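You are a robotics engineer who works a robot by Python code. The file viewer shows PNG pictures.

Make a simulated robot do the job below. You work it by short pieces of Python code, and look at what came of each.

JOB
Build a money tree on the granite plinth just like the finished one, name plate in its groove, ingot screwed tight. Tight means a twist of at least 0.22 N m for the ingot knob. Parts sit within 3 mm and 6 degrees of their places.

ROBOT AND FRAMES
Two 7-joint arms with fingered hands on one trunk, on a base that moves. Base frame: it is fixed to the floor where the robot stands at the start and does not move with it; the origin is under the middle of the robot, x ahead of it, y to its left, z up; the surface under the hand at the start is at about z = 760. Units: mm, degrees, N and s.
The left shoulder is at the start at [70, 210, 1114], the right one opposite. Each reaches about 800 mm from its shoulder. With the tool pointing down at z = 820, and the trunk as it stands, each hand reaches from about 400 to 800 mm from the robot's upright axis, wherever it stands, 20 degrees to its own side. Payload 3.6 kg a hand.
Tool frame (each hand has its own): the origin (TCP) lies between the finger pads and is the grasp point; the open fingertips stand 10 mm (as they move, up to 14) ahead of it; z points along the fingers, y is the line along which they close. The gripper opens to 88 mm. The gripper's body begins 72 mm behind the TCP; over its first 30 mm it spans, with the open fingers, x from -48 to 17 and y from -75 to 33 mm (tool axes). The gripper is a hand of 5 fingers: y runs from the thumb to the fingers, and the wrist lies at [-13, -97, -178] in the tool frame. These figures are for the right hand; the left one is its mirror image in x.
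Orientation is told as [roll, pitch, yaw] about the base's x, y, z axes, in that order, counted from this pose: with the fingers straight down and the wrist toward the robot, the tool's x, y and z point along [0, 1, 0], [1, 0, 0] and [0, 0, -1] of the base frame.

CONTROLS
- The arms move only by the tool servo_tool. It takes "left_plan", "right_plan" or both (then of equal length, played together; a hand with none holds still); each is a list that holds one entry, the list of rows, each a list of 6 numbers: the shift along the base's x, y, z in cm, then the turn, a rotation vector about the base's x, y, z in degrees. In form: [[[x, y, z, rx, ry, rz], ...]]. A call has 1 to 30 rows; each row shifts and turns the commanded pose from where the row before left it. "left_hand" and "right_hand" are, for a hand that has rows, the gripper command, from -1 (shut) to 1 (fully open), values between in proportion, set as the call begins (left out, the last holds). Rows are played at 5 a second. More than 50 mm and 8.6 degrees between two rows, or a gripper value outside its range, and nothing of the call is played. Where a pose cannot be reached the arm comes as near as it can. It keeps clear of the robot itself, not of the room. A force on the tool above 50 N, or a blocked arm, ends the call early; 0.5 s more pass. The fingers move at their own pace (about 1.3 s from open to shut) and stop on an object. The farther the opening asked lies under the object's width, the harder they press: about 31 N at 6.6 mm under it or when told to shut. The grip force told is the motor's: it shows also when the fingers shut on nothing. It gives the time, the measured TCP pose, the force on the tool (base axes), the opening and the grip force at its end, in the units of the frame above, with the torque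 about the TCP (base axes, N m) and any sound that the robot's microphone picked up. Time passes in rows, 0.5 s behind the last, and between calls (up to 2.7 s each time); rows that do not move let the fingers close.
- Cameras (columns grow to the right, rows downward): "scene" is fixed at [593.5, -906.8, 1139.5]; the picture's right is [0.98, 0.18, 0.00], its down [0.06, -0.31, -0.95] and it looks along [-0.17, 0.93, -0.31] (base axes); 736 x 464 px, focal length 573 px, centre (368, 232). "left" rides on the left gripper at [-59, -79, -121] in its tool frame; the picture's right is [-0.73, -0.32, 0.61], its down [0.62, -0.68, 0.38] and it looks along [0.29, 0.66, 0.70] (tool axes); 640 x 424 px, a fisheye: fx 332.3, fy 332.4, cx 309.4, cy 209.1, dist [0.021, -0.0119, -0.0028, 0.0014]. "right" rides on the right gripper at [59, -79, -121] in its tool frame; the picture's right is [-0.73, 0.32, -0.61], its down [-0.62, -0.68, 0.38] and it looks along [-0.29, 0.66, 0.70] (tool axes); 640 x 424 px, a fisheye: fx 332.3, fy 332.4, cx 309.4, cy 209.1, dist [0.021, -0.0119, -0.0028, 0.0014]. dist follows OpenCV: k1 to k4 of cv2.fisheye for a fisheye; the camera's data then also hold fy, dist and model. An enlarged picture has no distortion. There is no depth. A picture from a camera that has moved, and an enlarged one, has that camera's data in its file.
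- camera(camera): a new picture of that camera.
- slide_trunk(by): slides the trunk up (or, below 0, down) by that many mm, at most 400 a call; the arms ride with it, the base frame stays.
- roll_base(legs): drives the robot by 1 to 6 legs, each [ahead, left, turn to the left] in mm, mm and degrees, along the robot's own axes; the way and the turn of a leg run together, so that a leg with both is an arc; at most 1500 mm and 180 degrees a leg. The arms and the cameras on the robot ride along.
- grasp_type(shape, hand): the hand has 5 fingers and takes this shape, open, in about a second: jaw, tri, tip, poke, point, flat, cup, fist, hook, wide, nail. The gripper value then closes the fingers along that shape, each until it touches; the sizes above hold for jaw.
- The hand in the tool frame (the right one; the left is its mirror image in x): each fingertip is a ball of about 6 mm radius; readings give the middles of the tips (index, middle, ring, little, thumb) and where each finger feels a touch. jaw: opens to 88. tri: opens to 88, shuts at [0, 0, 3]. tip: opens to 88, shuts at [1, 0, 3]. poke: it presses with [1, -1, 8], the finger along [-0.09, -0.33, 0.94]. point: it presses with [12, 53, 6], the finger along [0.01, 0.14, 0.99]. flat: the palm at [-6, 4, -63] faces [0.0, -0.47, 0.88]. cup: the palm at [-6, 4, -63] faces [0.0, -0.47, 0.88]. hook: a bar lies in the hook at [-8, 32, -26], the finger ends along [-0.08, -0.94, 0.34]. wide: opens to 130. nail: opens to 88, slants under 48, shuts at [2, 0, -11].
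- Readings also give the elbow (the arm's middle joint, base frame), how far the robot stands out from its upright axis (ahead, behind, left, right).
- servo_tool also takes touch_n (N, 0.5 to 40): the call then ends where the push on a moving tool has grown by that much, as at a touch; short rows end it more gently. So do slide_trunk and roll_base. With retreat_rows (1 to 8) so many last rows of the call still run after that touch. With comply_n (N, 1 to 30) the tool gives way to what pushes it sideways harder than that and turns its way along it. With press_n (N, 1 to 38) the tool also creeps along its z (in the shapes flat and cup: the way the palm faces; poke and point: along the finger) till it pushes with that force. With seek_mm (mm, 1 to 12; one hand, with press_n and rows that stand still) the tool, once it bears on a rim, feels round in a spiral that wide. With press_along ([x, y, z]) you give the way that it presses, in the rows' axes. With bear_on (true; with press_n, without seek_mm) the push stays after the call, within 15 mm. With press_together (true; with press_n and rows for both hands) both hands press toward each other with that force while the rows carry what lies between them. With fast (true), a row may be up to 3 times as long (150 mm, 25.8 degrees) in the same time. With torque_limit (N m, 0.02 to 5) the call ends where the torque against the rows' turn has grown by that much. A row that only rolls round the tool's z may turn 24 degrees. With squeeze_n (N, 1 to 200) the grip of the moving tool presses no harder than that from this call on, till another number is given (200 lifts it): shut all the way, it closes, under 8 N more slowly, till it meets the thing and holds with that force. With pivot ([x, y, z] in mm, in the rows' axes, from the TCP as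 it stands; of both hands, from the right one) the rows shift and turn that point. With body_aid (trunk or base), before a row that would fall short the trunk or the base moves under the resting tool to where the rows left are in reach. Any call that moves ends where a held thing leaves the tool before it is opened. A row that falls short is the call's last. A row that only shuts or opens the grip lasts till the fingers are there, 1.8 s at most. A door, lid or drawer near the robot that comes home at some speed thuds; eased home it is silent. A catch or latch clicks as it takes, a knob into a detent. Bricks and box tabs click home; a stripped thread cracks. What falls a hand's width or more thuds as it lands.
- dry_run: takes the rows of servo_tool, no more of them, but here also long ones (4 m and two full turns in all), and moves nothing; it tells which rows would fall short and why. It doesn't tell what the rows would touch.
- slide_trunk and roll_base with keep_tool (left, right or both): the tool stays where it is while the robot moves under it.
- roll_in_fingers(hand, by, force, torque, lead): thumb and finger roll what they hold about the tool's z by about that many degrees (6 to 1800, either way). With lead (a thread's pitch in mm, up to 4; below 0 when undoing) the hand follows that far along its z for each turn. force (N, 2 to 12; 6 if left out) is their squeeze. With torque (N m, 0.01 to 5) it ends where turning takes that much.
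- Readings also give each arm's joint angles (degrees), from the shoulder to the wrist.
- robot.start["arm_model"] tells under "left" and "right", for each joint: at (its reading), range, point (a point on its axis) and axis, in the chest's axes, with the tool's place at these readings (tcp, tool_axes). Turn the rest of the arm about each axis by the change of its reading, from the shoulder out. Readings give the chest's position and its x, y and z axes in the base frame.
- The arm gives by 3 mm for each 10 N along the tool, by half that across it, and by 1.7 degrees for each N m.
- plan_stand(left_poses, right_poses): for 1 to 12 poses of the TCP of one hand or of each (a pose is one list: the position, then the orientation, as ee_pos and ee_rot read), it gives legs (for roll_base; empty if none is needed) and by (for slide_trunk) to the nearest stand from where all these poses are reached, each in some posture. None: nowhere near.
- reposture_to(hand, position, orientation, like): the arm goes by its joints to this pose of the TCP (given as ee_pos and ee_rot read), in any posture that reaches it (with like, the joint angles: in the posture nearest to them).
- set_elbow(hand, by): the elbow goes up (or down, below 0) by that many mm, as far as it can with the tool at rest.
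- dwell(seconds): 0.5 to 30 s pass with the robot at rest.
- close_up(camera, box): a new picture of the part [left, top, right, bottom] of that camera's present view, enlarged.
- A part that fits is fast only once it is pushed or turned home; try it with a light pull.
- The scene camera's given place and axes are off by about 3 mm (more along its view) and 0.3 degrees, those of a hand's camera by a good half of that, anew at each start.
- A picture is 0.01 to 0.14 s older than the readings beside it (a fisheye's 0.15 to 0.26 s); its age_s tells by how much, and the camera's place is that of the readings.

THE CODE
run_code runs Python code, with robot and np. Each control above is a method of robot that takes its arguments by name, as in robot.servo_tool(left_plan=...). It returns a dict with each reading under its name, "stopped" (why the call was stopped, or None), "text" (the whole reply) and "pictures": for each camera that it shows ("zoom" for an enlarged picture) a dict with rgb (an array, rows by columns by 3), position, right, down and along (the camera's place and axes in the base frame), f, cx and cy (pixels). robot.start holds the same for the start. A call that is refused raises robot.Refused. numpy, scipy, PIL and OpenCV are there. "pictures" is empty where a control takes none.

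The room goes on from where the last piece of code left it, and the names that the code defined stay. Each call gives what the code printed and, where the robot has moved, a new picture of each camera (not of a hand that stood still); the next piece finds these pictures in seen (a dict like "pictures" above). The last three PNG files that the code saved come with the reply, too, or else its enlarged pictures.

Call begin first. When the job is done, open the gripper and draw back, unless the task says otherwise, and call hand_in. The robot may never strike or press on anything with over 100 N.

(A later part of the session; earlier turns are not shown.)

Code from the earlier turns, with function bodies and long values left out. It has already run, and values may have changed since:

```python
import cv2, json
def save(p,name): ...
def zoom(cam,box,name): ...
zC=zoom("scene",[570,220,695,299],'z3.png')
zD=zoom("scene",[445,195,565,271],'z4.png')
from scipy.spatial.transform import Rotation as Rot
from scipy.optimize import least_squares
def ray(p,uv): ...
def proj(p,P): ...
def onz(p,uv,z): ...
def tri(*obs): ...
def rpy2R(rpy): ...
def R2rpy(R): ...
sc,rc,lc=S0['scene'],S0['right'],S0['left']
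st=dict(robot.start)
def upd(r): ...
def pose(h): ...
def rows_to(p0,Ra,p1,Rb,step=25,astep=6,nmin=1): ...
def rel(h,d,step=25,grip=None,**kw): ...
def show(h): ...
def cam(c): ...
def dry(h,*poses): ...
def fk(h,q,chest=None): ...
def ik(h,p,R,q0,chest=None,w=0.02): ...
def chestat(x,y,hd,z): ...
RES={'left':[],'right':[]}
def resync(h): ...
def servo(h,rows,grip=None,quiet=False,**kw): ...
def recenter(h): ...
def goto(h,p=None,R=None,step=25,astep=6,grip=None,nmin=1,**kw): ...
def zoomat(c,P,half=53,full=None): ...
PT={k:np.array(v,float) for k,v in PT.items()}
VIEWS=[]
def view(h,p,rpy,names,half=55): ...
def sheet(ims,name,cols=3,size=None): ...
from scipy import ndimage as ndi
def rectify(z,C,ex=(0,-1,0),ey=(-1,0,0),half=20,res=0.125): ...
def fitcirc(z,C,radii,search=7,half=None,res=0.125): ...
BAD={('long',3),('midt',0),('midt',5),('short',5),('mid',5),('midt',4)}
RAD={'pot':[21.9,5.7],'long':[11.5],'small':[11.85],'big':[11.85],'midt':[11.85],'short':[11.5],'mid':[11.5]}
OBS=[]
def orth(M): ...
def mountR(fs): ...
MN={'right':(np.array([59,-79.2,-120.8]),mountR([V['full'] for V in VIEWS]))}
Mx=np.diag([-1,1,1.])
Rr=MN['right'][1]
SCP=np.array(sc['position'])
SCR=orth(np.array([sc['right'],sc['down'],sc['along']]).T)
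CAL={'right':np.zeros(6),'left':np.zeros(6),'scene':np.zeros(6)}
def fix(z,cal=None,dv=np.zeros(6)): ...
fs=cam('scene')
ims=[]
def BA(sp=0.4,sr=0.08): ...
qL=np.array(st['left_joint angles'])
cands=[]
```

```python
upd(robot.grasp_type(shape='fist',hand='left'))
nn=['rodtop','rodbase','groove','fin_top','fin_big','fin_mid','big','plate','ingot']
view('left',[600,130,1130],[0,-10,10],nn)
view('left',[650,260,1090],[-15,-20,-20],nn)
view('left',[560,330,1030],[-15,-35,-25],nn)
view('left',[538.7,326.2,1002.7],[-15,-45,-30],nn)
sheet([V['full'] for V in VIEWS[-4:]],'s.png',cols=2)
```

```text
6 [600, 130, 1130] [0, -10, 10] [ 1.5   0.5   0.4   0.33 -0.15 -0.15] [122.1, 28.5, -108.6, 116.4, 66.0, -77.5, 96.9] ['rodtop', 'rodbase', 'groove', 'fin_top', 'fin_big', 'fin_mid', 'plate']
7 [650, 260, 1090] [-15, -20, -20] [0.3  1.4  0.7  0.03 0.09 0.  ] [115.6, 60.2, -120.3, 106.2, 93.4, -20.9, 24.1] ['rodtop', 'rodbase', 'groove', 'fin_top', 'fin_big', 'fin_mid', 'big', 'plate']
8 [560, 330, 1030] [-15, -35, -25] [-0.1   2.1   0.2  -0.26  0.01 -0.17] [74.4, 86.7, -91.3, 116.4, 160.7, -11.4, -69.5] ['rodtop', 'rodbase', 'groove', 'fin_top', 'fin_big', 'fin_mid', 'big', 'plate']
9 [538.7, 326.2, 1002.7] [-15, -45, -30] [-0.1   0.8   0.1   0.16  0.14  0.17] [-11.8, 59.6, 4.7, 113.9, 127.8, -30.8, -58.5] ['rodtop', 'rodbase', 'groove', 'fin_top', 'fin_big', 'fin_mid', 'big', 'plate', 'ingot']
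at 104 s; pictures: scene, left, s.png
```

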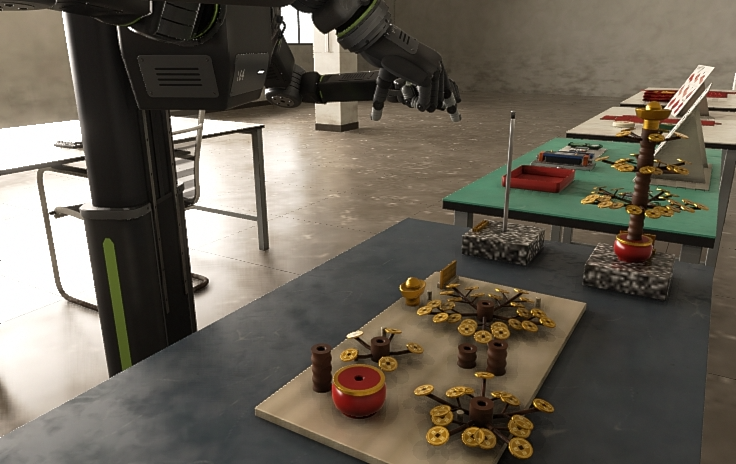

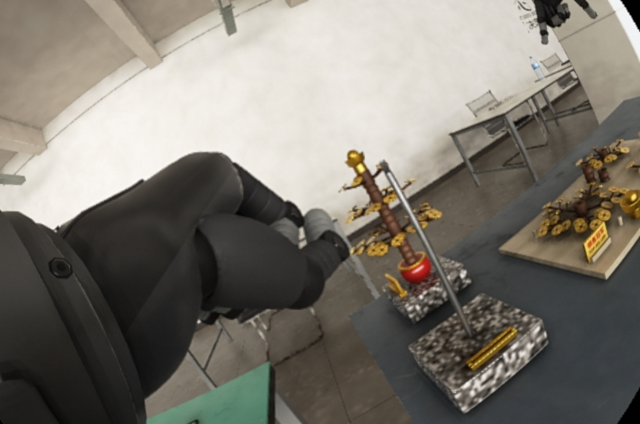

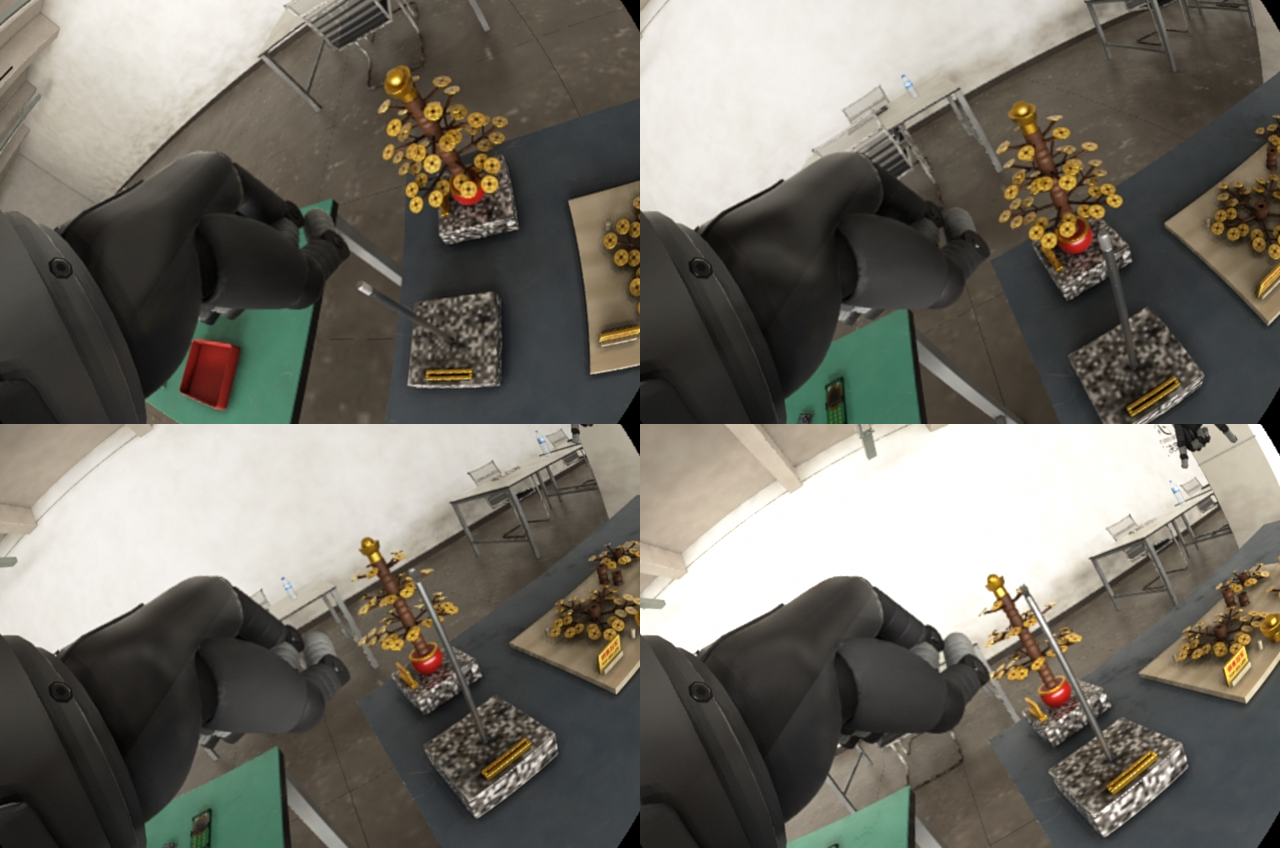

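```python
view('left',[575,362,1002.7],[-15,-45,-36],nn)
nn=['rodtop','rodbase','groove','fin_top','fin_big','fin_mid','plate','ingot','big']
view('right',[560,-60,1000],[25,0,0],nn)
view('right',[560,60,930],[25,0,15],nn)
view('right',[560,60,1050],[25,0,20],nn)
view('right',[640,110,1100],[25,0,10],nn)
view('right',[730,-20,1130],[20,0,10],nn)
sheet([V['full'] for V in VIEWS[-6:]],'s.png',cols=2)
```

```text
10 [575, 362, 1002.7] [-15, -45, -36] [-0.4   1.    1.6  -0.11  0.21  0.09] [5.7, 56.2, -2.7, 96.6, 130.7, -47.8, -63.0] ['rodtop', 'rodbase', 'groove', 'fin_top', 'fin_big', 'fin_mid', 'big', 'plate', 'ingot']
11 [560, -60, 1000] [25, 0, 0] [ 0.2  0.7 -1.   0.  -0.2  0.1] [62.1, 62.9, -69.7, 133.8, 45.3, -64.3, 87.7] ['rodtop', 'rodbase', 'groove', 'fin_top', 'fin_big', 'fin_mid', 'plate', 'big']
12 [560, 60, 930] [25, 0, 15] [-0.7   0.9  -1.1  -0.17 -0.15 -0.  ] [59.2, 41.0, -78.0, 119.4, 37.2, -59.0, 80.9] ['rodbase', 'groove', 'fin_top', 'fin_big', 'fin_mid', 'plate', 'big']
13 [560, 60, 1050] [25, 0, 20] [-0.8   1.9  -1.   -0.34 -0.23  0.1 ] [72.9, 41.6, -70.5, 122.5, 58.7, -67.1, 73.3] ['rodtop', 'rodbase', 'groove', 'fin_top', 'fin_big', 'fin_mid']
14 [640, 110, 1100] [25, 0, 10] [-0.6   1.1  -0.5  -0.28 -0.15 -0.1 ] [85.1, 27.4, -73.5, 101.8, 60.7, -70.8, 78.1] ['rodtop', 'rodbase', 'groove', 'fin_top', 'fin_big', 'fin_mid']
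15 [730, -20, 1130] [20, 0, 10] [-0.4  -0.9  -2.    0.12 -0.08  0.  ] [87.2, 37.0, -69.1, 85.2, 73.6, -69.1, 48.9] ['rodtop', 'rodbase', 'groove', 'fin_top', 'fin_big', 'fin_mid']
at 127 s; pictures: scene, right, left, s.png
```

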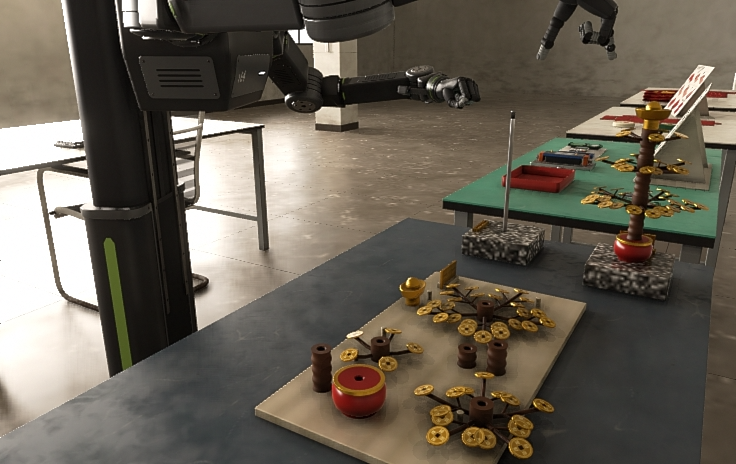

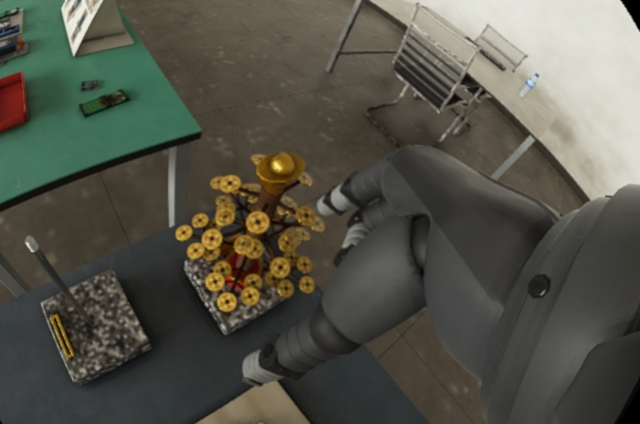

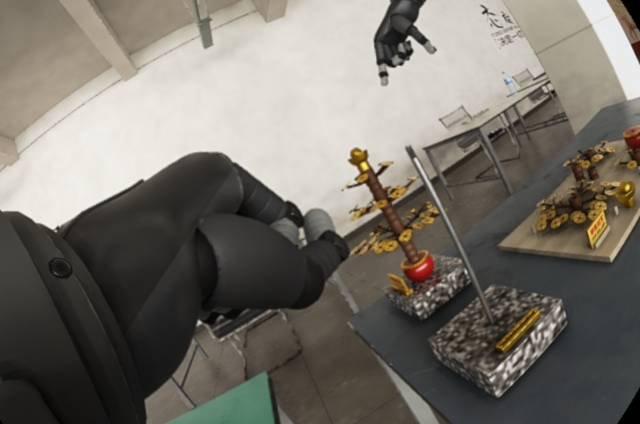

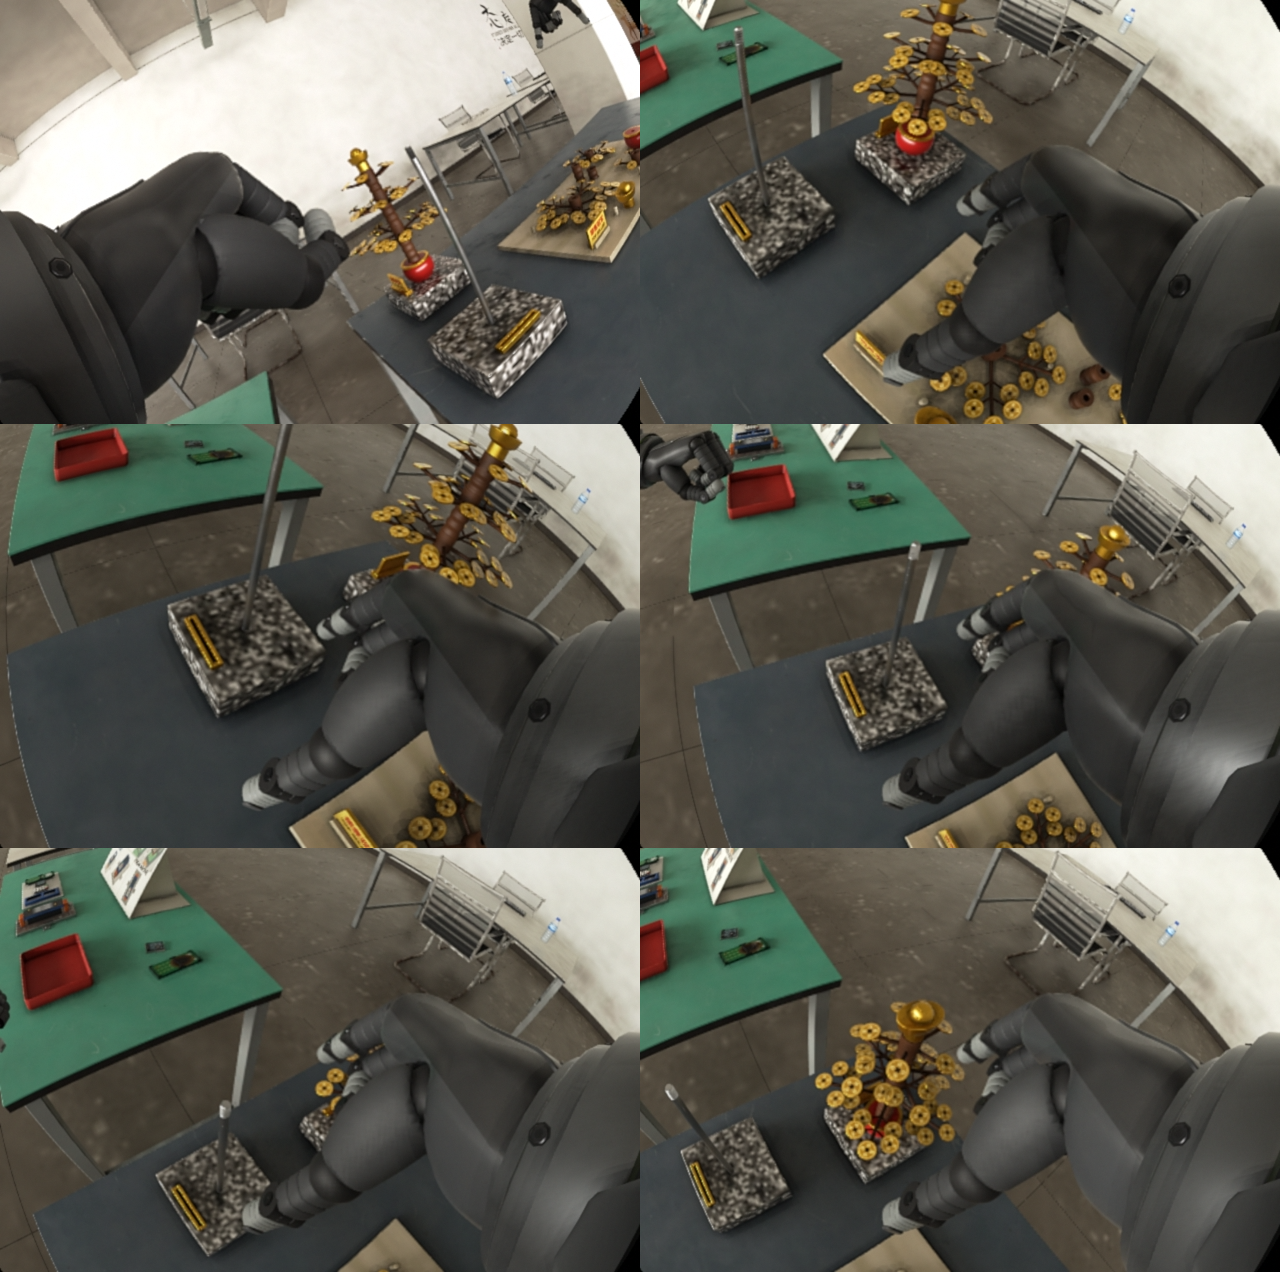

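```python
def grid(im,half,res,step=5,lab=None,gamma=1.0,ticks=True):
    o=np.clip(255*(im/255.)**gamma,0,255).astype(np.uint8).copy(); n=o.shape[0]; c=(n-1)/2
    for k in np.arange(-(half//step)*step,half+0.1,step):
        x=int(round(c+k/res)); col=(255,0,0) if k==0 else (0,200,255)
        for m in np.arange(-(half//step)*step,half+0.1,step):
            y=int(round(c+m/res)); cv2.drawMarker(o,(x,y),(255,0,0) if (k==0 or m==0) else (0,200,255),cv2.MARKER_CROSS,3 if (k or m) else 9,1)
    if lab: cv2.putText(o,lab,(3,14),0,0.5,(0,255,0))
    return o
def upright(z,C,half=15,res=0.1,flat=True):
    zz=fix(z); d=np.array(C,float)-zz['position']
    if flat: d[2]=0
    d/=np.linalg.norm(d); ex=np.cross(d,[0,0,1]); ex/=np.linalg.norm(ex); ey=np.cross(d,ex)
    im,P=rectify(zz,C,ex,ey,half,res); return im,P,ex
fs=cam('scene'); SV={'full':fs}
for n in ['rodtop','rodbase','groove','plate','ingot','fin_top','fin_mid','fin_big']: SV[n]=zoomat('scene',PT[n],39,fs)
ims=[]
for i,V in list(enumerate(VIEWS))+[(-1,SV)]:
    if 'rodtop' in V:
        im,P,ex=upright(V['rodtop'],PT['rodtop'],15,0.1,flat=False); ims.append(grid(im,15,0.1,lab=str(i)))
sheet(ims,'s.png',cols=5)
ims=[]
for i,V in list(enumerate(VIEWS))+[(-1,SV)]:
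    if 'groove' in V:
        im,P=rectify(fix(V['groove']),PT['groove'],half=45,res=0.25); ims.append(grid(im,45,0.25,10,lab=str(i)))
sheet(ims,'s2.png',cols=4)
```

```text
at 130 s; pictures: s.png, s2.png
```

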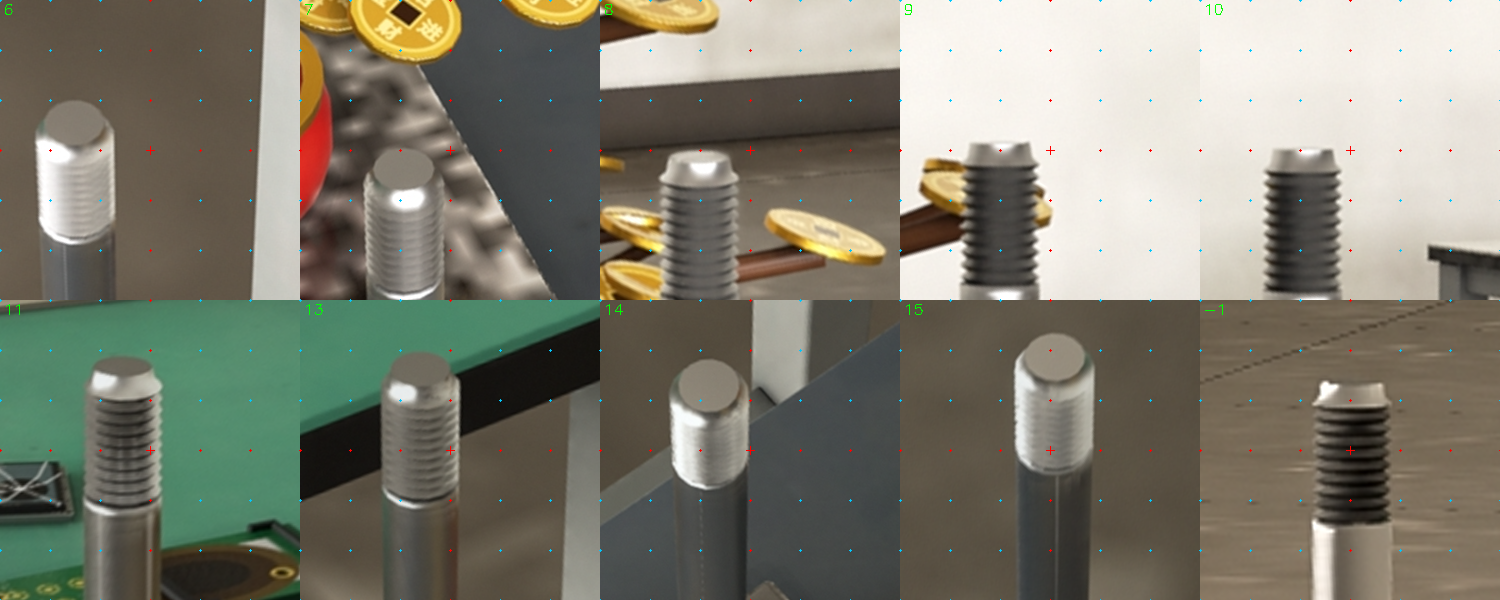

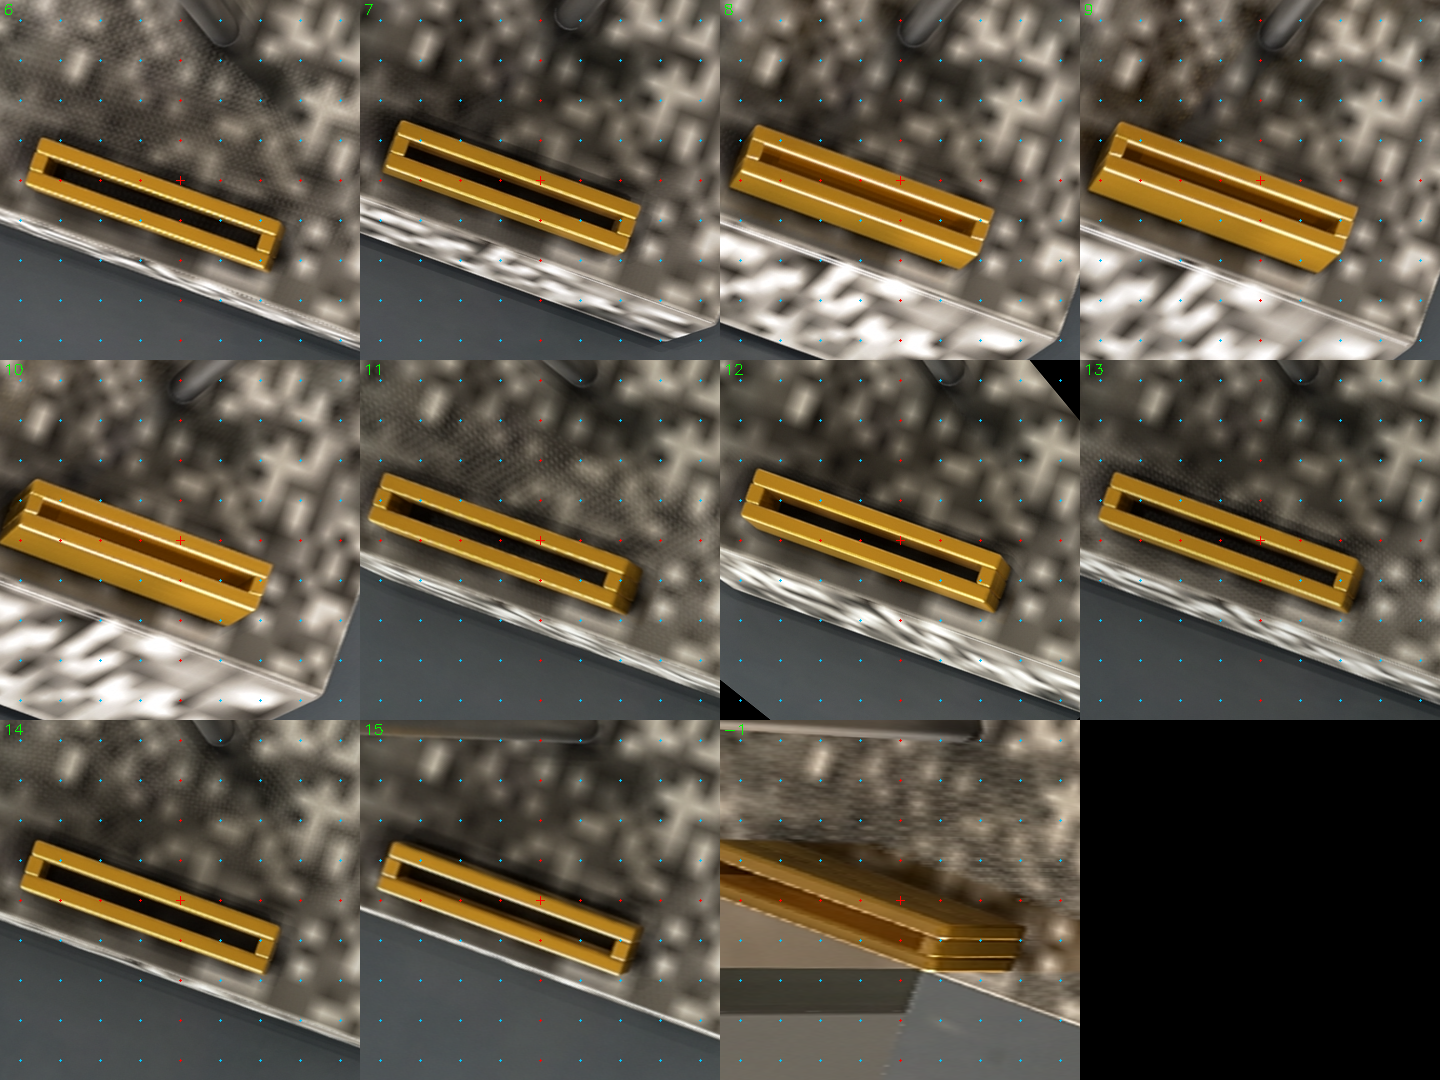

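```python
def getV(i): return SV if i<0 else VIEWS[i]
def samp(P,xy):
    return np.array([ndi.map_coordinates(P[...,k],[[xy[1]],[xy[0]]],order=1,mode='nearest')[0] for k in range(3)])
rt={6:(75,123),7:(104,169),8:(100,157),9:(100,144),10:(102,149),11:(123,65),13:(119,69),14:(109,86),15:(154,57),-1:(152,83)}
for i,xy in rt.items():
    z=getV(i)['rodtop']; im,P,ex=upright(z,PT['rodtop'],15,0.1,flat=False); OBS.append(('rodtop',i,z,proj(fix(z),samp(P,xy))))
gl={6:((41,163),(267,244)),7:((40,147),(264,228)),8:((33,150),(259,229)),9:((37,147),(264,228)),10:((33,145),(259,226)),11:((24,139),(254,221)),12:((35,134),(266,216)),13:((34,138),(264,220)),14:((35,146),(264,228)),15:((32,147),(262,229)),-1:(None,(212,226))}
gl[12]=((35,134),(266,216))
for i,(a,b) in gl.items():
    z=getV(i)['groove']; im,P=rectify(fix(z),PT['groove'],half=45,res=0.25)
    for n,xy in (('gL',a),('gR',b)):
        if xy: Q=samp(P,xy); PT[n]=Q; OBS.append((n,i,z,proj(fix(z),Q)))
DV=BA()
g=PT['gL']-PT['gR']; print('groove',(PT['gL']+PT['gR'])/2,np.linalg.norm(g),np.degrees(np.arctan2(g[1],g[0]))-90)
ims=[]
for i in [4,5,9,10,-1,0]:
    V=getV(i)
    if 'plate' in V: im,P,ex=upright(V['plate'],[548,-22,788],40,0.2,flat=False); ims.append(grid(im,40,0.2,10,lab=str(i)))
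for i in [0,4,5,10,-1]:
    V=getV(i)
    if 'ingot' in V: im,P,ex=upright(V['ingot'],[511,-123,792],40,0.2,flat=False); ims.append(grid(im,40,0.2,10,lab=str(i)))
sheet(ims,'s.png',cols=4)
```

```text
cost 48.609443955210025 nobs 67
{'right': array([ 2.32, -2.85, -0.39, -0.09, -0.21, -0.12]), 'left': array([-2.65,  2.31, -3.87, -0.21,  0.02, -0.08]), 'scene': array([-2.26, -7.53,  0.97,  0.28,  0.21, -0.09])}
0 [-0.04 -0.5  -0.22 -0.08  0.01 -0.01]
1 [ 0.09 -0.2   0.15 -0.   -0.03  0.1 ]
2 [-0.28  0.48  0.12  0.03  0.04  0.05]
3 [ 1.35  0.26  0.37  0.08 -0.08  0.01]
4 [ 0.19 -0.21  0.3  -0.01 -0.03 -0.04]
5 [-0.71  0.26 -0.48  0.1   0.03 -0.12]
6 [ 0.46 -0.22 -0.2   0.11 -0.08 -0.04]
7 [-0.38  0.45 -0.03  0.05  0.12 -0.01]
8 [-0.04 -0.    0.31 -0.07  0.03 -0.01]
9 [ 0.16  0.07 -0.08  0.02 -0.01  0.03]
10 [-0.08 -0.09  0.13 -0.05  0.02 -0.  ]
11 [ 0.24 -0.33  0.06 -0.07 -0.06 -0.04]
12 [-0.12  0.39  0.08  0.03  0.01  0.02]
13 [-0.26  0.09 -0.18 -0.07 -0.    0.03]
14 [ 0.08 -0.13 -0.03 -0.12 -0.07  0.01]
15 [-0.13 -0.17 -0.35  0.04  0.04  0.  ]
big [ 619.25 -157.88  794.34]
gL [622.72 209.61 806.84]
gR [602.42 152.84 807.18]
long [ 435.74 -365.13  819.85]
mid [ 631.43 -295.57  806.29]
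midt [ 613.02 -400.03  794.52]
pot [ 484.63 -395.08  806.52]
rodtop [ 657.44  164.83 1029.41]
short [ 596.56 -285.65  792.36]
small [ 490.07 -290.43  794.22]
worst [('gL', 7, np.float64(1.6)), ('rodtop', 6, np.float64(1.6)), ('rodtop', 15, np.float64(1.3)), ('gR', 7, np.float64(1.1)), ('rodtop', -1, np.float64(1.1))]
groove [612.57 181.23 807.01] 60.28592971389807 -19.67647429930483
at 130 s; pictures: s.png
```

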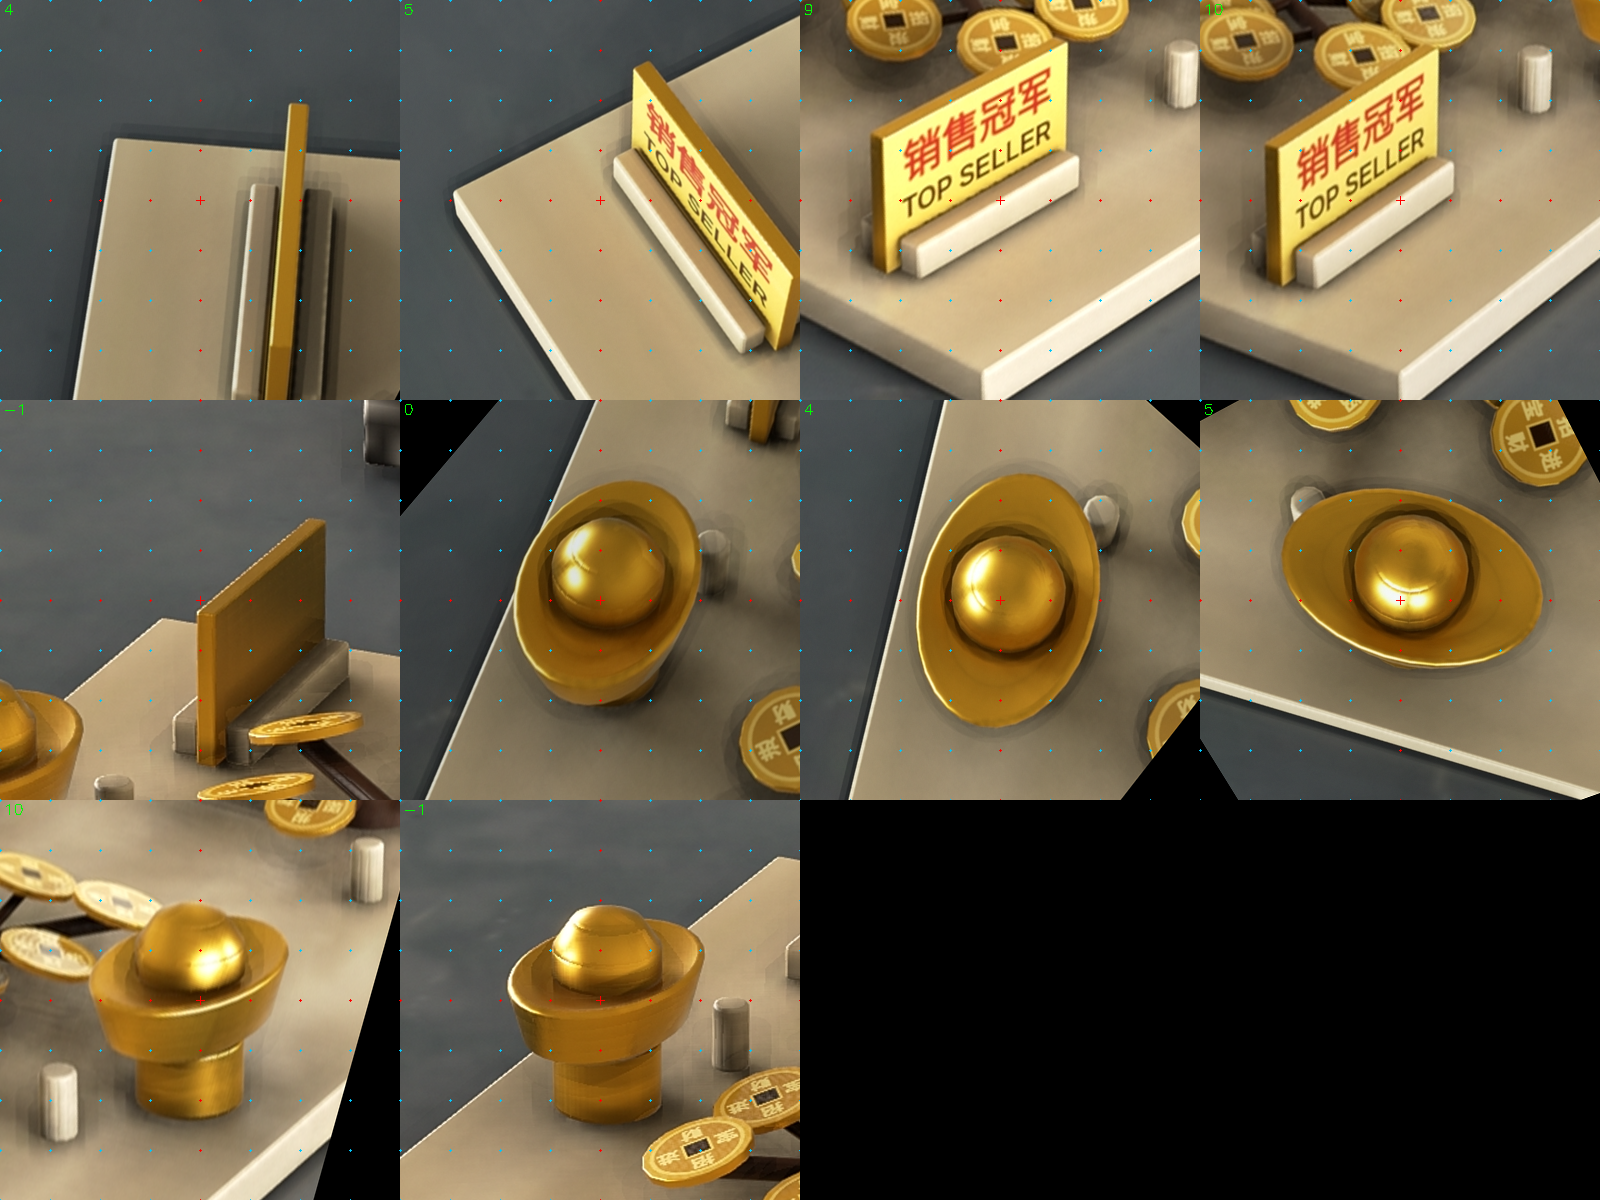

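```python
def fixv(i,n): return fix(getV(i)[n],None,DV.get(i,np.zeros(6)))
def pick(i,n,C,half,res,xy,flat=False):
    z=getV(i)[n]; im,P,ex=upright(z,C,half,res,flat); return (fixv(i,n),proj(fix(z),samp(P,xy)))
C=[548,-22,788]
pL=tri(*[pick(i,'plate',C,40,0.2,xy) for i,xy in {4:(299,106),5:(242,65),9:(77,134),10:(73,145),-1:(316,119)}.items()])
pR=tri(*[pick(i,'plate',C,40,0.2,xy) for i,xy in {4:(281,346),9:(260,40),10:(230,46),-1:(206,213)}.items()])
print(pL,pR); g=pL[0]-pR[0]; print((pL[0]+pR[0])/2,np.linalg.norm(g),np.degrees(np.arctan2(g[1],g[0]))-90)
print('bottom',tri(*[pick(i,'plate',C,40,0.2,xy) for i,xy in {5:(376,345),-1:(210,362)}.items()]))
C=[511,-123,792]
print('ingot rim centre',tri(*[pick(i,'ingot',C,40,0.2,xy) for i,xy in {0:(207,180),4:(208,199),5:(213,178),10:(189,166),-1:(206,170)}.items()]))
ims=[]
for n,vs,half in [('big',[0,4,5],115),('midt',[1,2,3],115),('small',[1,2,3],115)]:
    for i in vs:
        im,P=rectify(fixv(i,'full'),PT[n],half=half,res=0.5); ims.append(grid(im,half,0.5,20,lab=n+str(i),gamma=0.8))
sheet(ims,'s.png',cols=3)
```

```text
(array([571.1 , -14.34, 802.07]), array([0.63, 0.36, 0.31, 0.46, 0.64])) (array([551.48, -65.54, 802.06]), array([0.37, 0.03, 0.4 , 0.39]))
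[561.29 -39.94 802.06] 54.83147031052958 -20.962313799482416
bottom (array([551.33, -64.13, 770.49]), array([0.84, 0.84]))
ingot rim centre (array([ 512.55, -125.09,  799.15]), array([0.37, 0.28, 0.53, 0.66, 0.22]))
at 130 s; pictures: s.png
```

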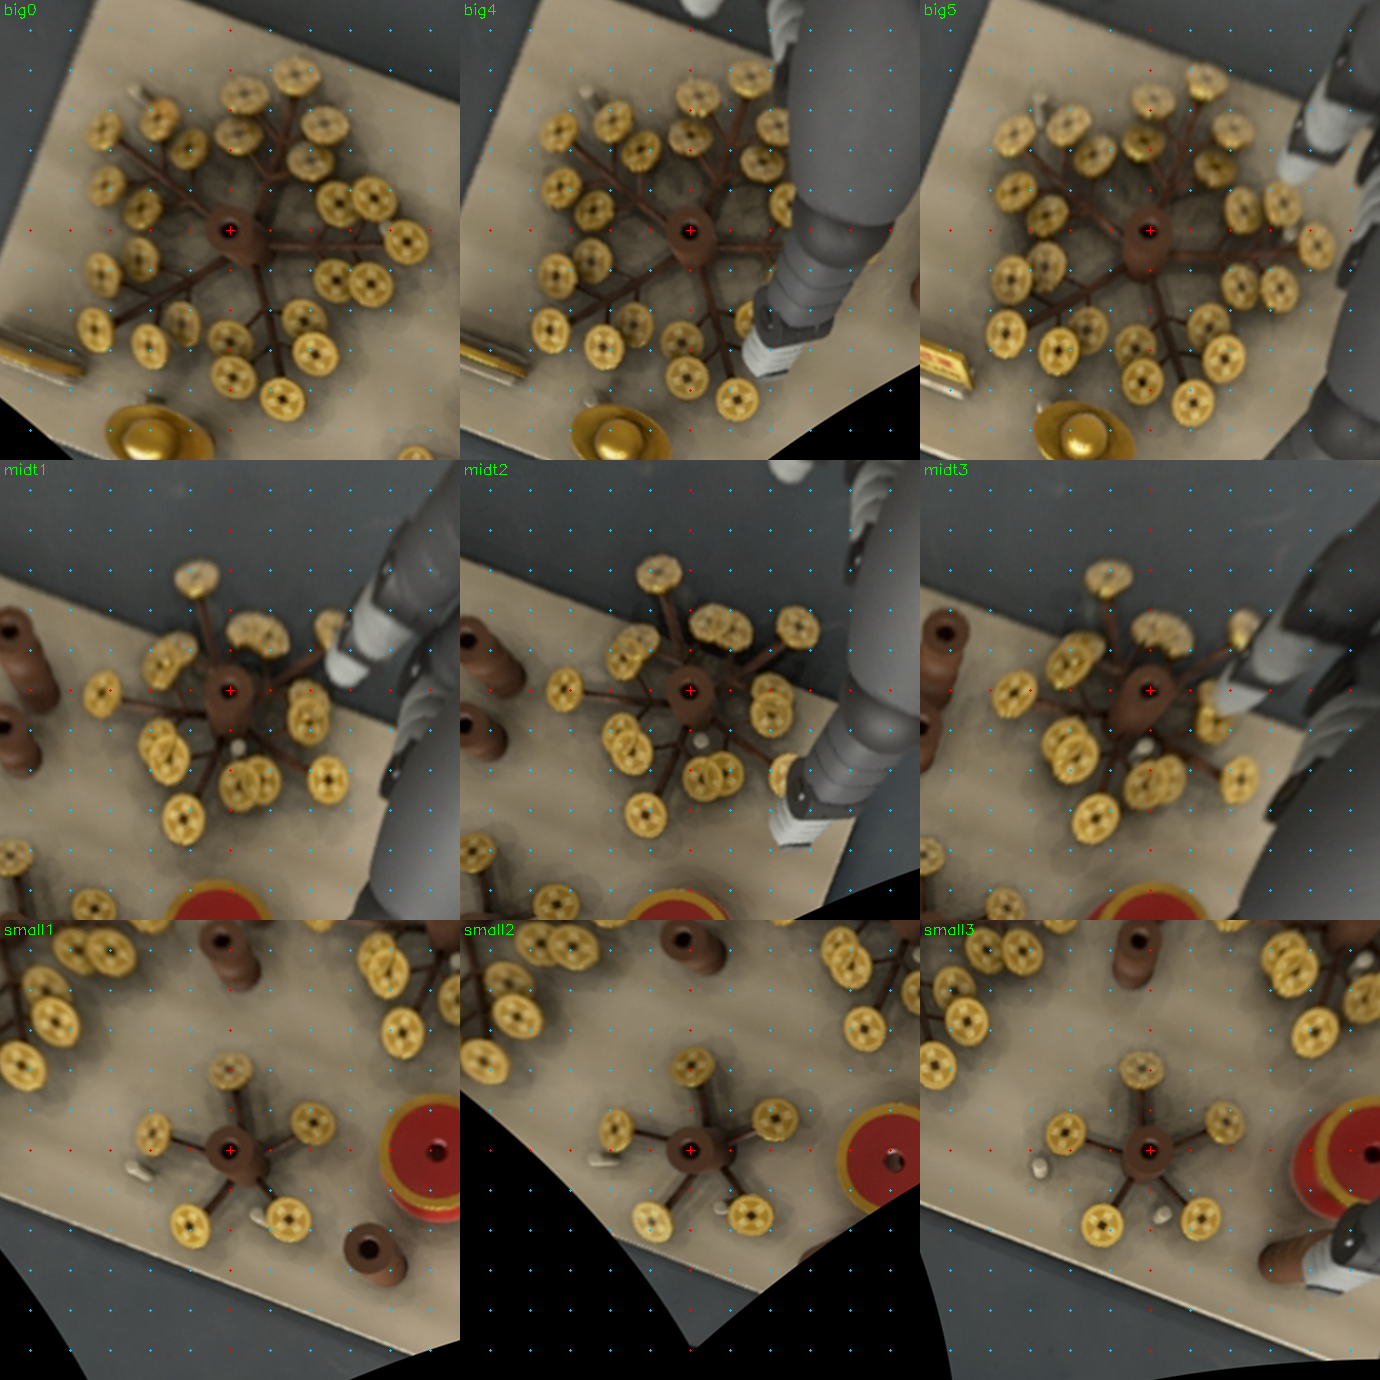

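```python
def rp(i,n,xy):
    z=fixv(i,'full'); Q=PT[n]+np.array([-(xy[1]-229.5)*0.5,-(xy[0]-229.5)*0.5,0]); return (z,proj(z,Q))
def coin(n,d):
    P,e=tri(*[rp(i,n,xy) for i,xy in d.items()]); D=P-PT[n]; a=np.degrees(np.arctan2(D[1],D[0]))
    print(n,'r %.1f az %.1f (mod72 %.1f) dz %.1f'%(np.hypot(*D[:2]),a,a%72,D[2]),e)
for d in [{0:(296,75),4:(290,77),5:(286,81)},{0:(407,242),5:(397,246)},{0:(283,399),4:(277,400),5:(273,403)},{0:(95,329),4:(90,330),5:(86,334)},{0:(103,131),4:(98,132),5:(94,135)},
          {0:(230,342),4:(221,342),5:(216,346)},{0:(304,321),5:(289,327)},{0:(233,378),4:(227,378),5:(222,381)},{0:(315,354),5:(304,358)}]: coin('big',d)
for d in [{1:(196,118),2:(199,114),3:(188,118)},{1:(102,234),2:(104,230),3:(95,233)},{1:(184,359),2:(186,355),3:(175,358)},{1:(328,320),3:(320,319)},{1:(240,327),2:(244,319),3:(226,327)},{1:(169,299),2:(172,292),3:(156,298)}]: coin('midt',d)
for d in [{1:(229,151),2:(232,147),3:(221,150)},{1:(154,214),2:(156,210),3:(145,213)},{1:(189,306),2:(191,302),3:(182,305)},{1:(288,300),2:(291,296),3:(281,299)},{1:(313,204),2:(315,199),3:(305,203)}]: coin('small',d)
ims=[]
for i,n,zc in [(-1,'fin_top',1030),(-1,'fin_mid',965),(-1,'fin_big',905)]:
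    im,P,ex=upright(SV[n],[858,48,zc],40,0.2,flat=True); ims.append(grid(im,40,0.2,10,lab=str(i)+' z%d'%zc))
for i,n,zc in [(10,'fin_top',1030),(10,'fin_mid',965),(10,'fin_big',905),(10,'fin_big',850)]:
    im,P,ex=upright(getV(i)[n],[858,48,zc],40,0.2,flat=True); ims.append(grid(im,40,0.2,10,lab=str(i)+' z%d'%zc))
sheet(ims,'s.png',cols=4)
```

```text
big r 87.0 az -20.2 (mod72 51.8) dz -6.8 [0.44 0.26 0.23]
big r 87.0 az -92.3 (mod72 51.7) dz -6.4 [0.03 0.03]
big r 87.3 az -164.5 (mod72 51.5) dz -6.5 [0.22 0.28 0.06]
big r 87.2 az 123.7 (mod72 51.7) dz -6.4 [0.37 0.13 0.25]
big r 86.4 az 52.3 (mod72 52.3) dz -6.1 [0.14 0.19 0.06]
big r 54.2 az 174.1 (mod72 30.1) dz -8.9 [0.32 0.28 0.35]
big r 53.9 az -143.0 (mod72 1.0) dz -9.9 [0.06 0.06]
big r 72.9 az 178.0 (mod72 34.0) dz -6.9 [0.17 0.21 0.36]
big r 72.4 az -147.0 (mod72 69.0) dz -7.1 [0.03 0.03]
midt r 64.9 az 15.3 (mod72 15.3) dz -6.6 [0.37 0.36 0.01]
midt r 65.3 az 87.8 (mod72 15.8) dz -5.6 [0.13 0.17 0.14]
midt r 65.2 az 158.8 (mod72 14.8) dz -6.7 [0.13 0.34 0.23]
midt r 64.8 az -129.3 (mod72 14.7) dz -6.0 [0.06 0.06]
midt r 41.8 az -172.7 (mod72 43.3) dz -11.4 [0.43 0.31 0.4 ]
midt r 42.0 az 130.8 (mod72 58.8) dz -10.3 [0.13 0.15 0.02]
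small r 42.7 az 4.1 (mod72 4.1) dz -6.7 [0.27 0.43 0.19]
small r 43.3 az 76.1 (mod72 4.1) dz -6.9 [0.19 0.36 0.23]
small r 43.6 az 147.8 (mod72 3.8) dz -5.7 [0.12 0.15 0.05]
small r 43.6 az -140.9 (mod72 3.1) dz -6.0 [0.35 0.38 0.08]
small r 42.8 az -68.6 (mod72 3.4) dz -6.5 [0.13 0.11 0.07]
at 130 s; pictures: s.png
```

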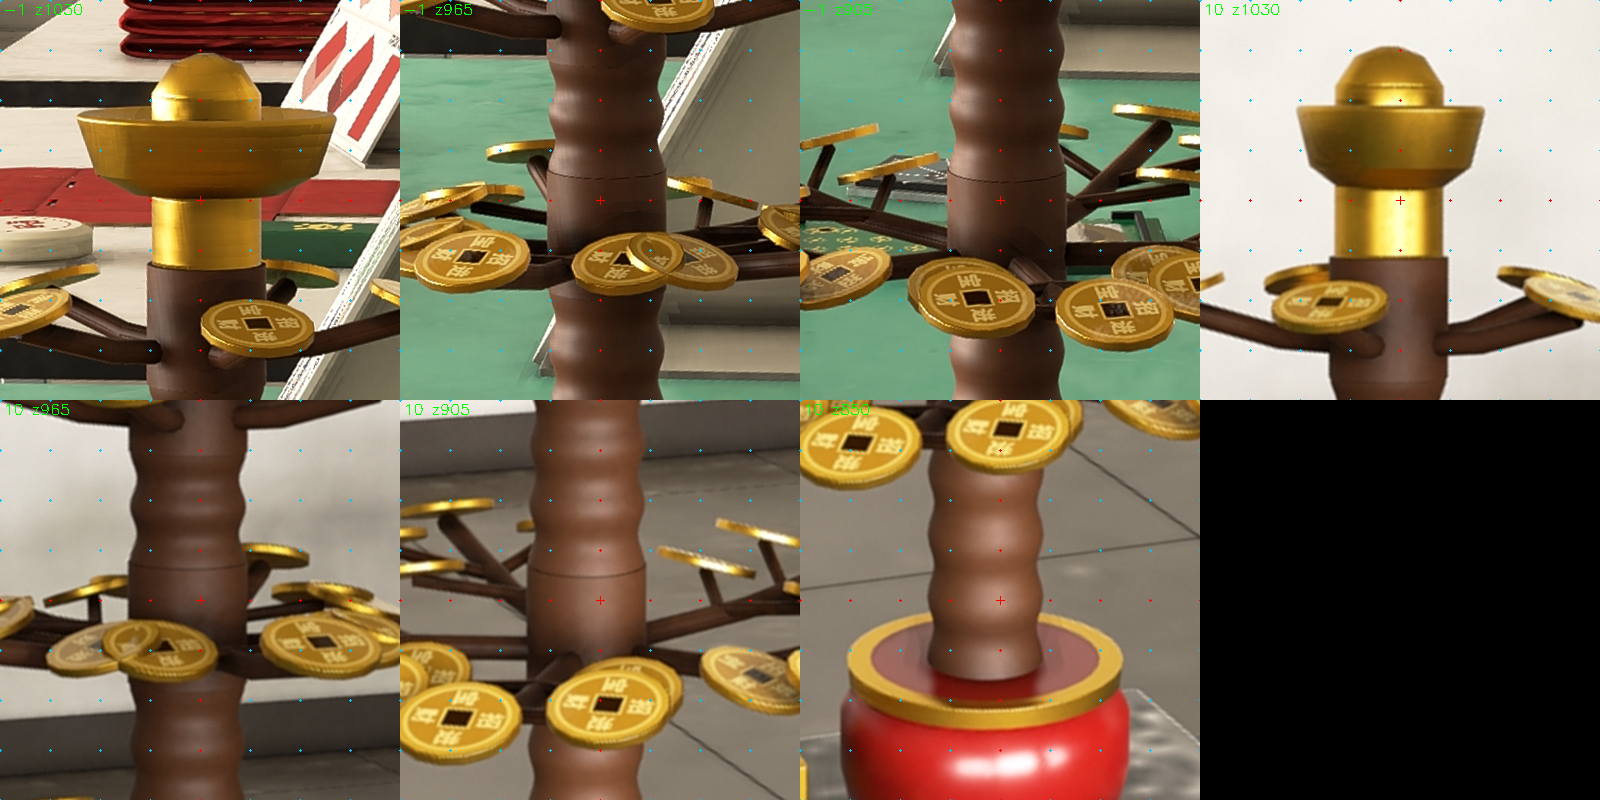

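```python
ft=tri(pick(-1,'fin_top',[858,48,1030],40,0.2,(206,268),True),pick(10,'fin_top',[858,48,1030],40,0.2,(189,257),True)); print(ft)
FC=ft[0][:2]
ims=[]
for zc,r in [(912-6.5,87),(972-6.3,65),(1018-6.4,43.2)]:
    for i in [15,6,7]:
        im,P=rectify(fixv(i,'full'),[FC[0],FC[1],zc],half=115,res=0.5); o=grid(im,115,0.5,200,lab='%d z%d'%(i,zc),gamma=0.8)
        cv2.circle(o,(230,230),int(r*2),(0,255,0),1); ims.append(o)
sheet(ims,'s.png',cols=3)
ims=[]
for i in [15,6,11,10]:
    im,P=rectify(fixv(i,'full'),[FC[0],FC[1],801],half=115,res=0.5); ims.append(grid(im,115,0.5,20,lab='%d'%i,gamma=0.8))
for i in [15,12]:
    im,P=rectify(fixv(i,'full'),[657.4,164.8,801],half=115,res=0.5); ims.append(grid(im,115,0.5,20,lab='%d'%i,gamma=0.8))
sheet(ims,'s2.png',cols=3)
zc_=fix(zC)
for uv in [(90,259),(586,342),(620,203),(172,134)]: print(onz(zc_,uv,801))
for uv in [(109,249),(508,310),(612,203),(243,149),(367,226)]: print(onz(fix(zD),uv,801))
```

```text
(array([ 859.73,   48.82, 1017.46]), array([1.31, 1.31]))
[779.81  10.26 801.  ]
[896.6  -29.79 801.  ]
[938.66  84.26 801.  ]
[822.9  126.13 801.  ]
[578.83 123.98 801.  ]
[695.07  87.   801.  ]
[735.92 199.35 801.  ]
[620.23 240.08 801.  ]
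[657.84 161.28 801.  ]
at 130 s; pictures: s.png, s2.png
```

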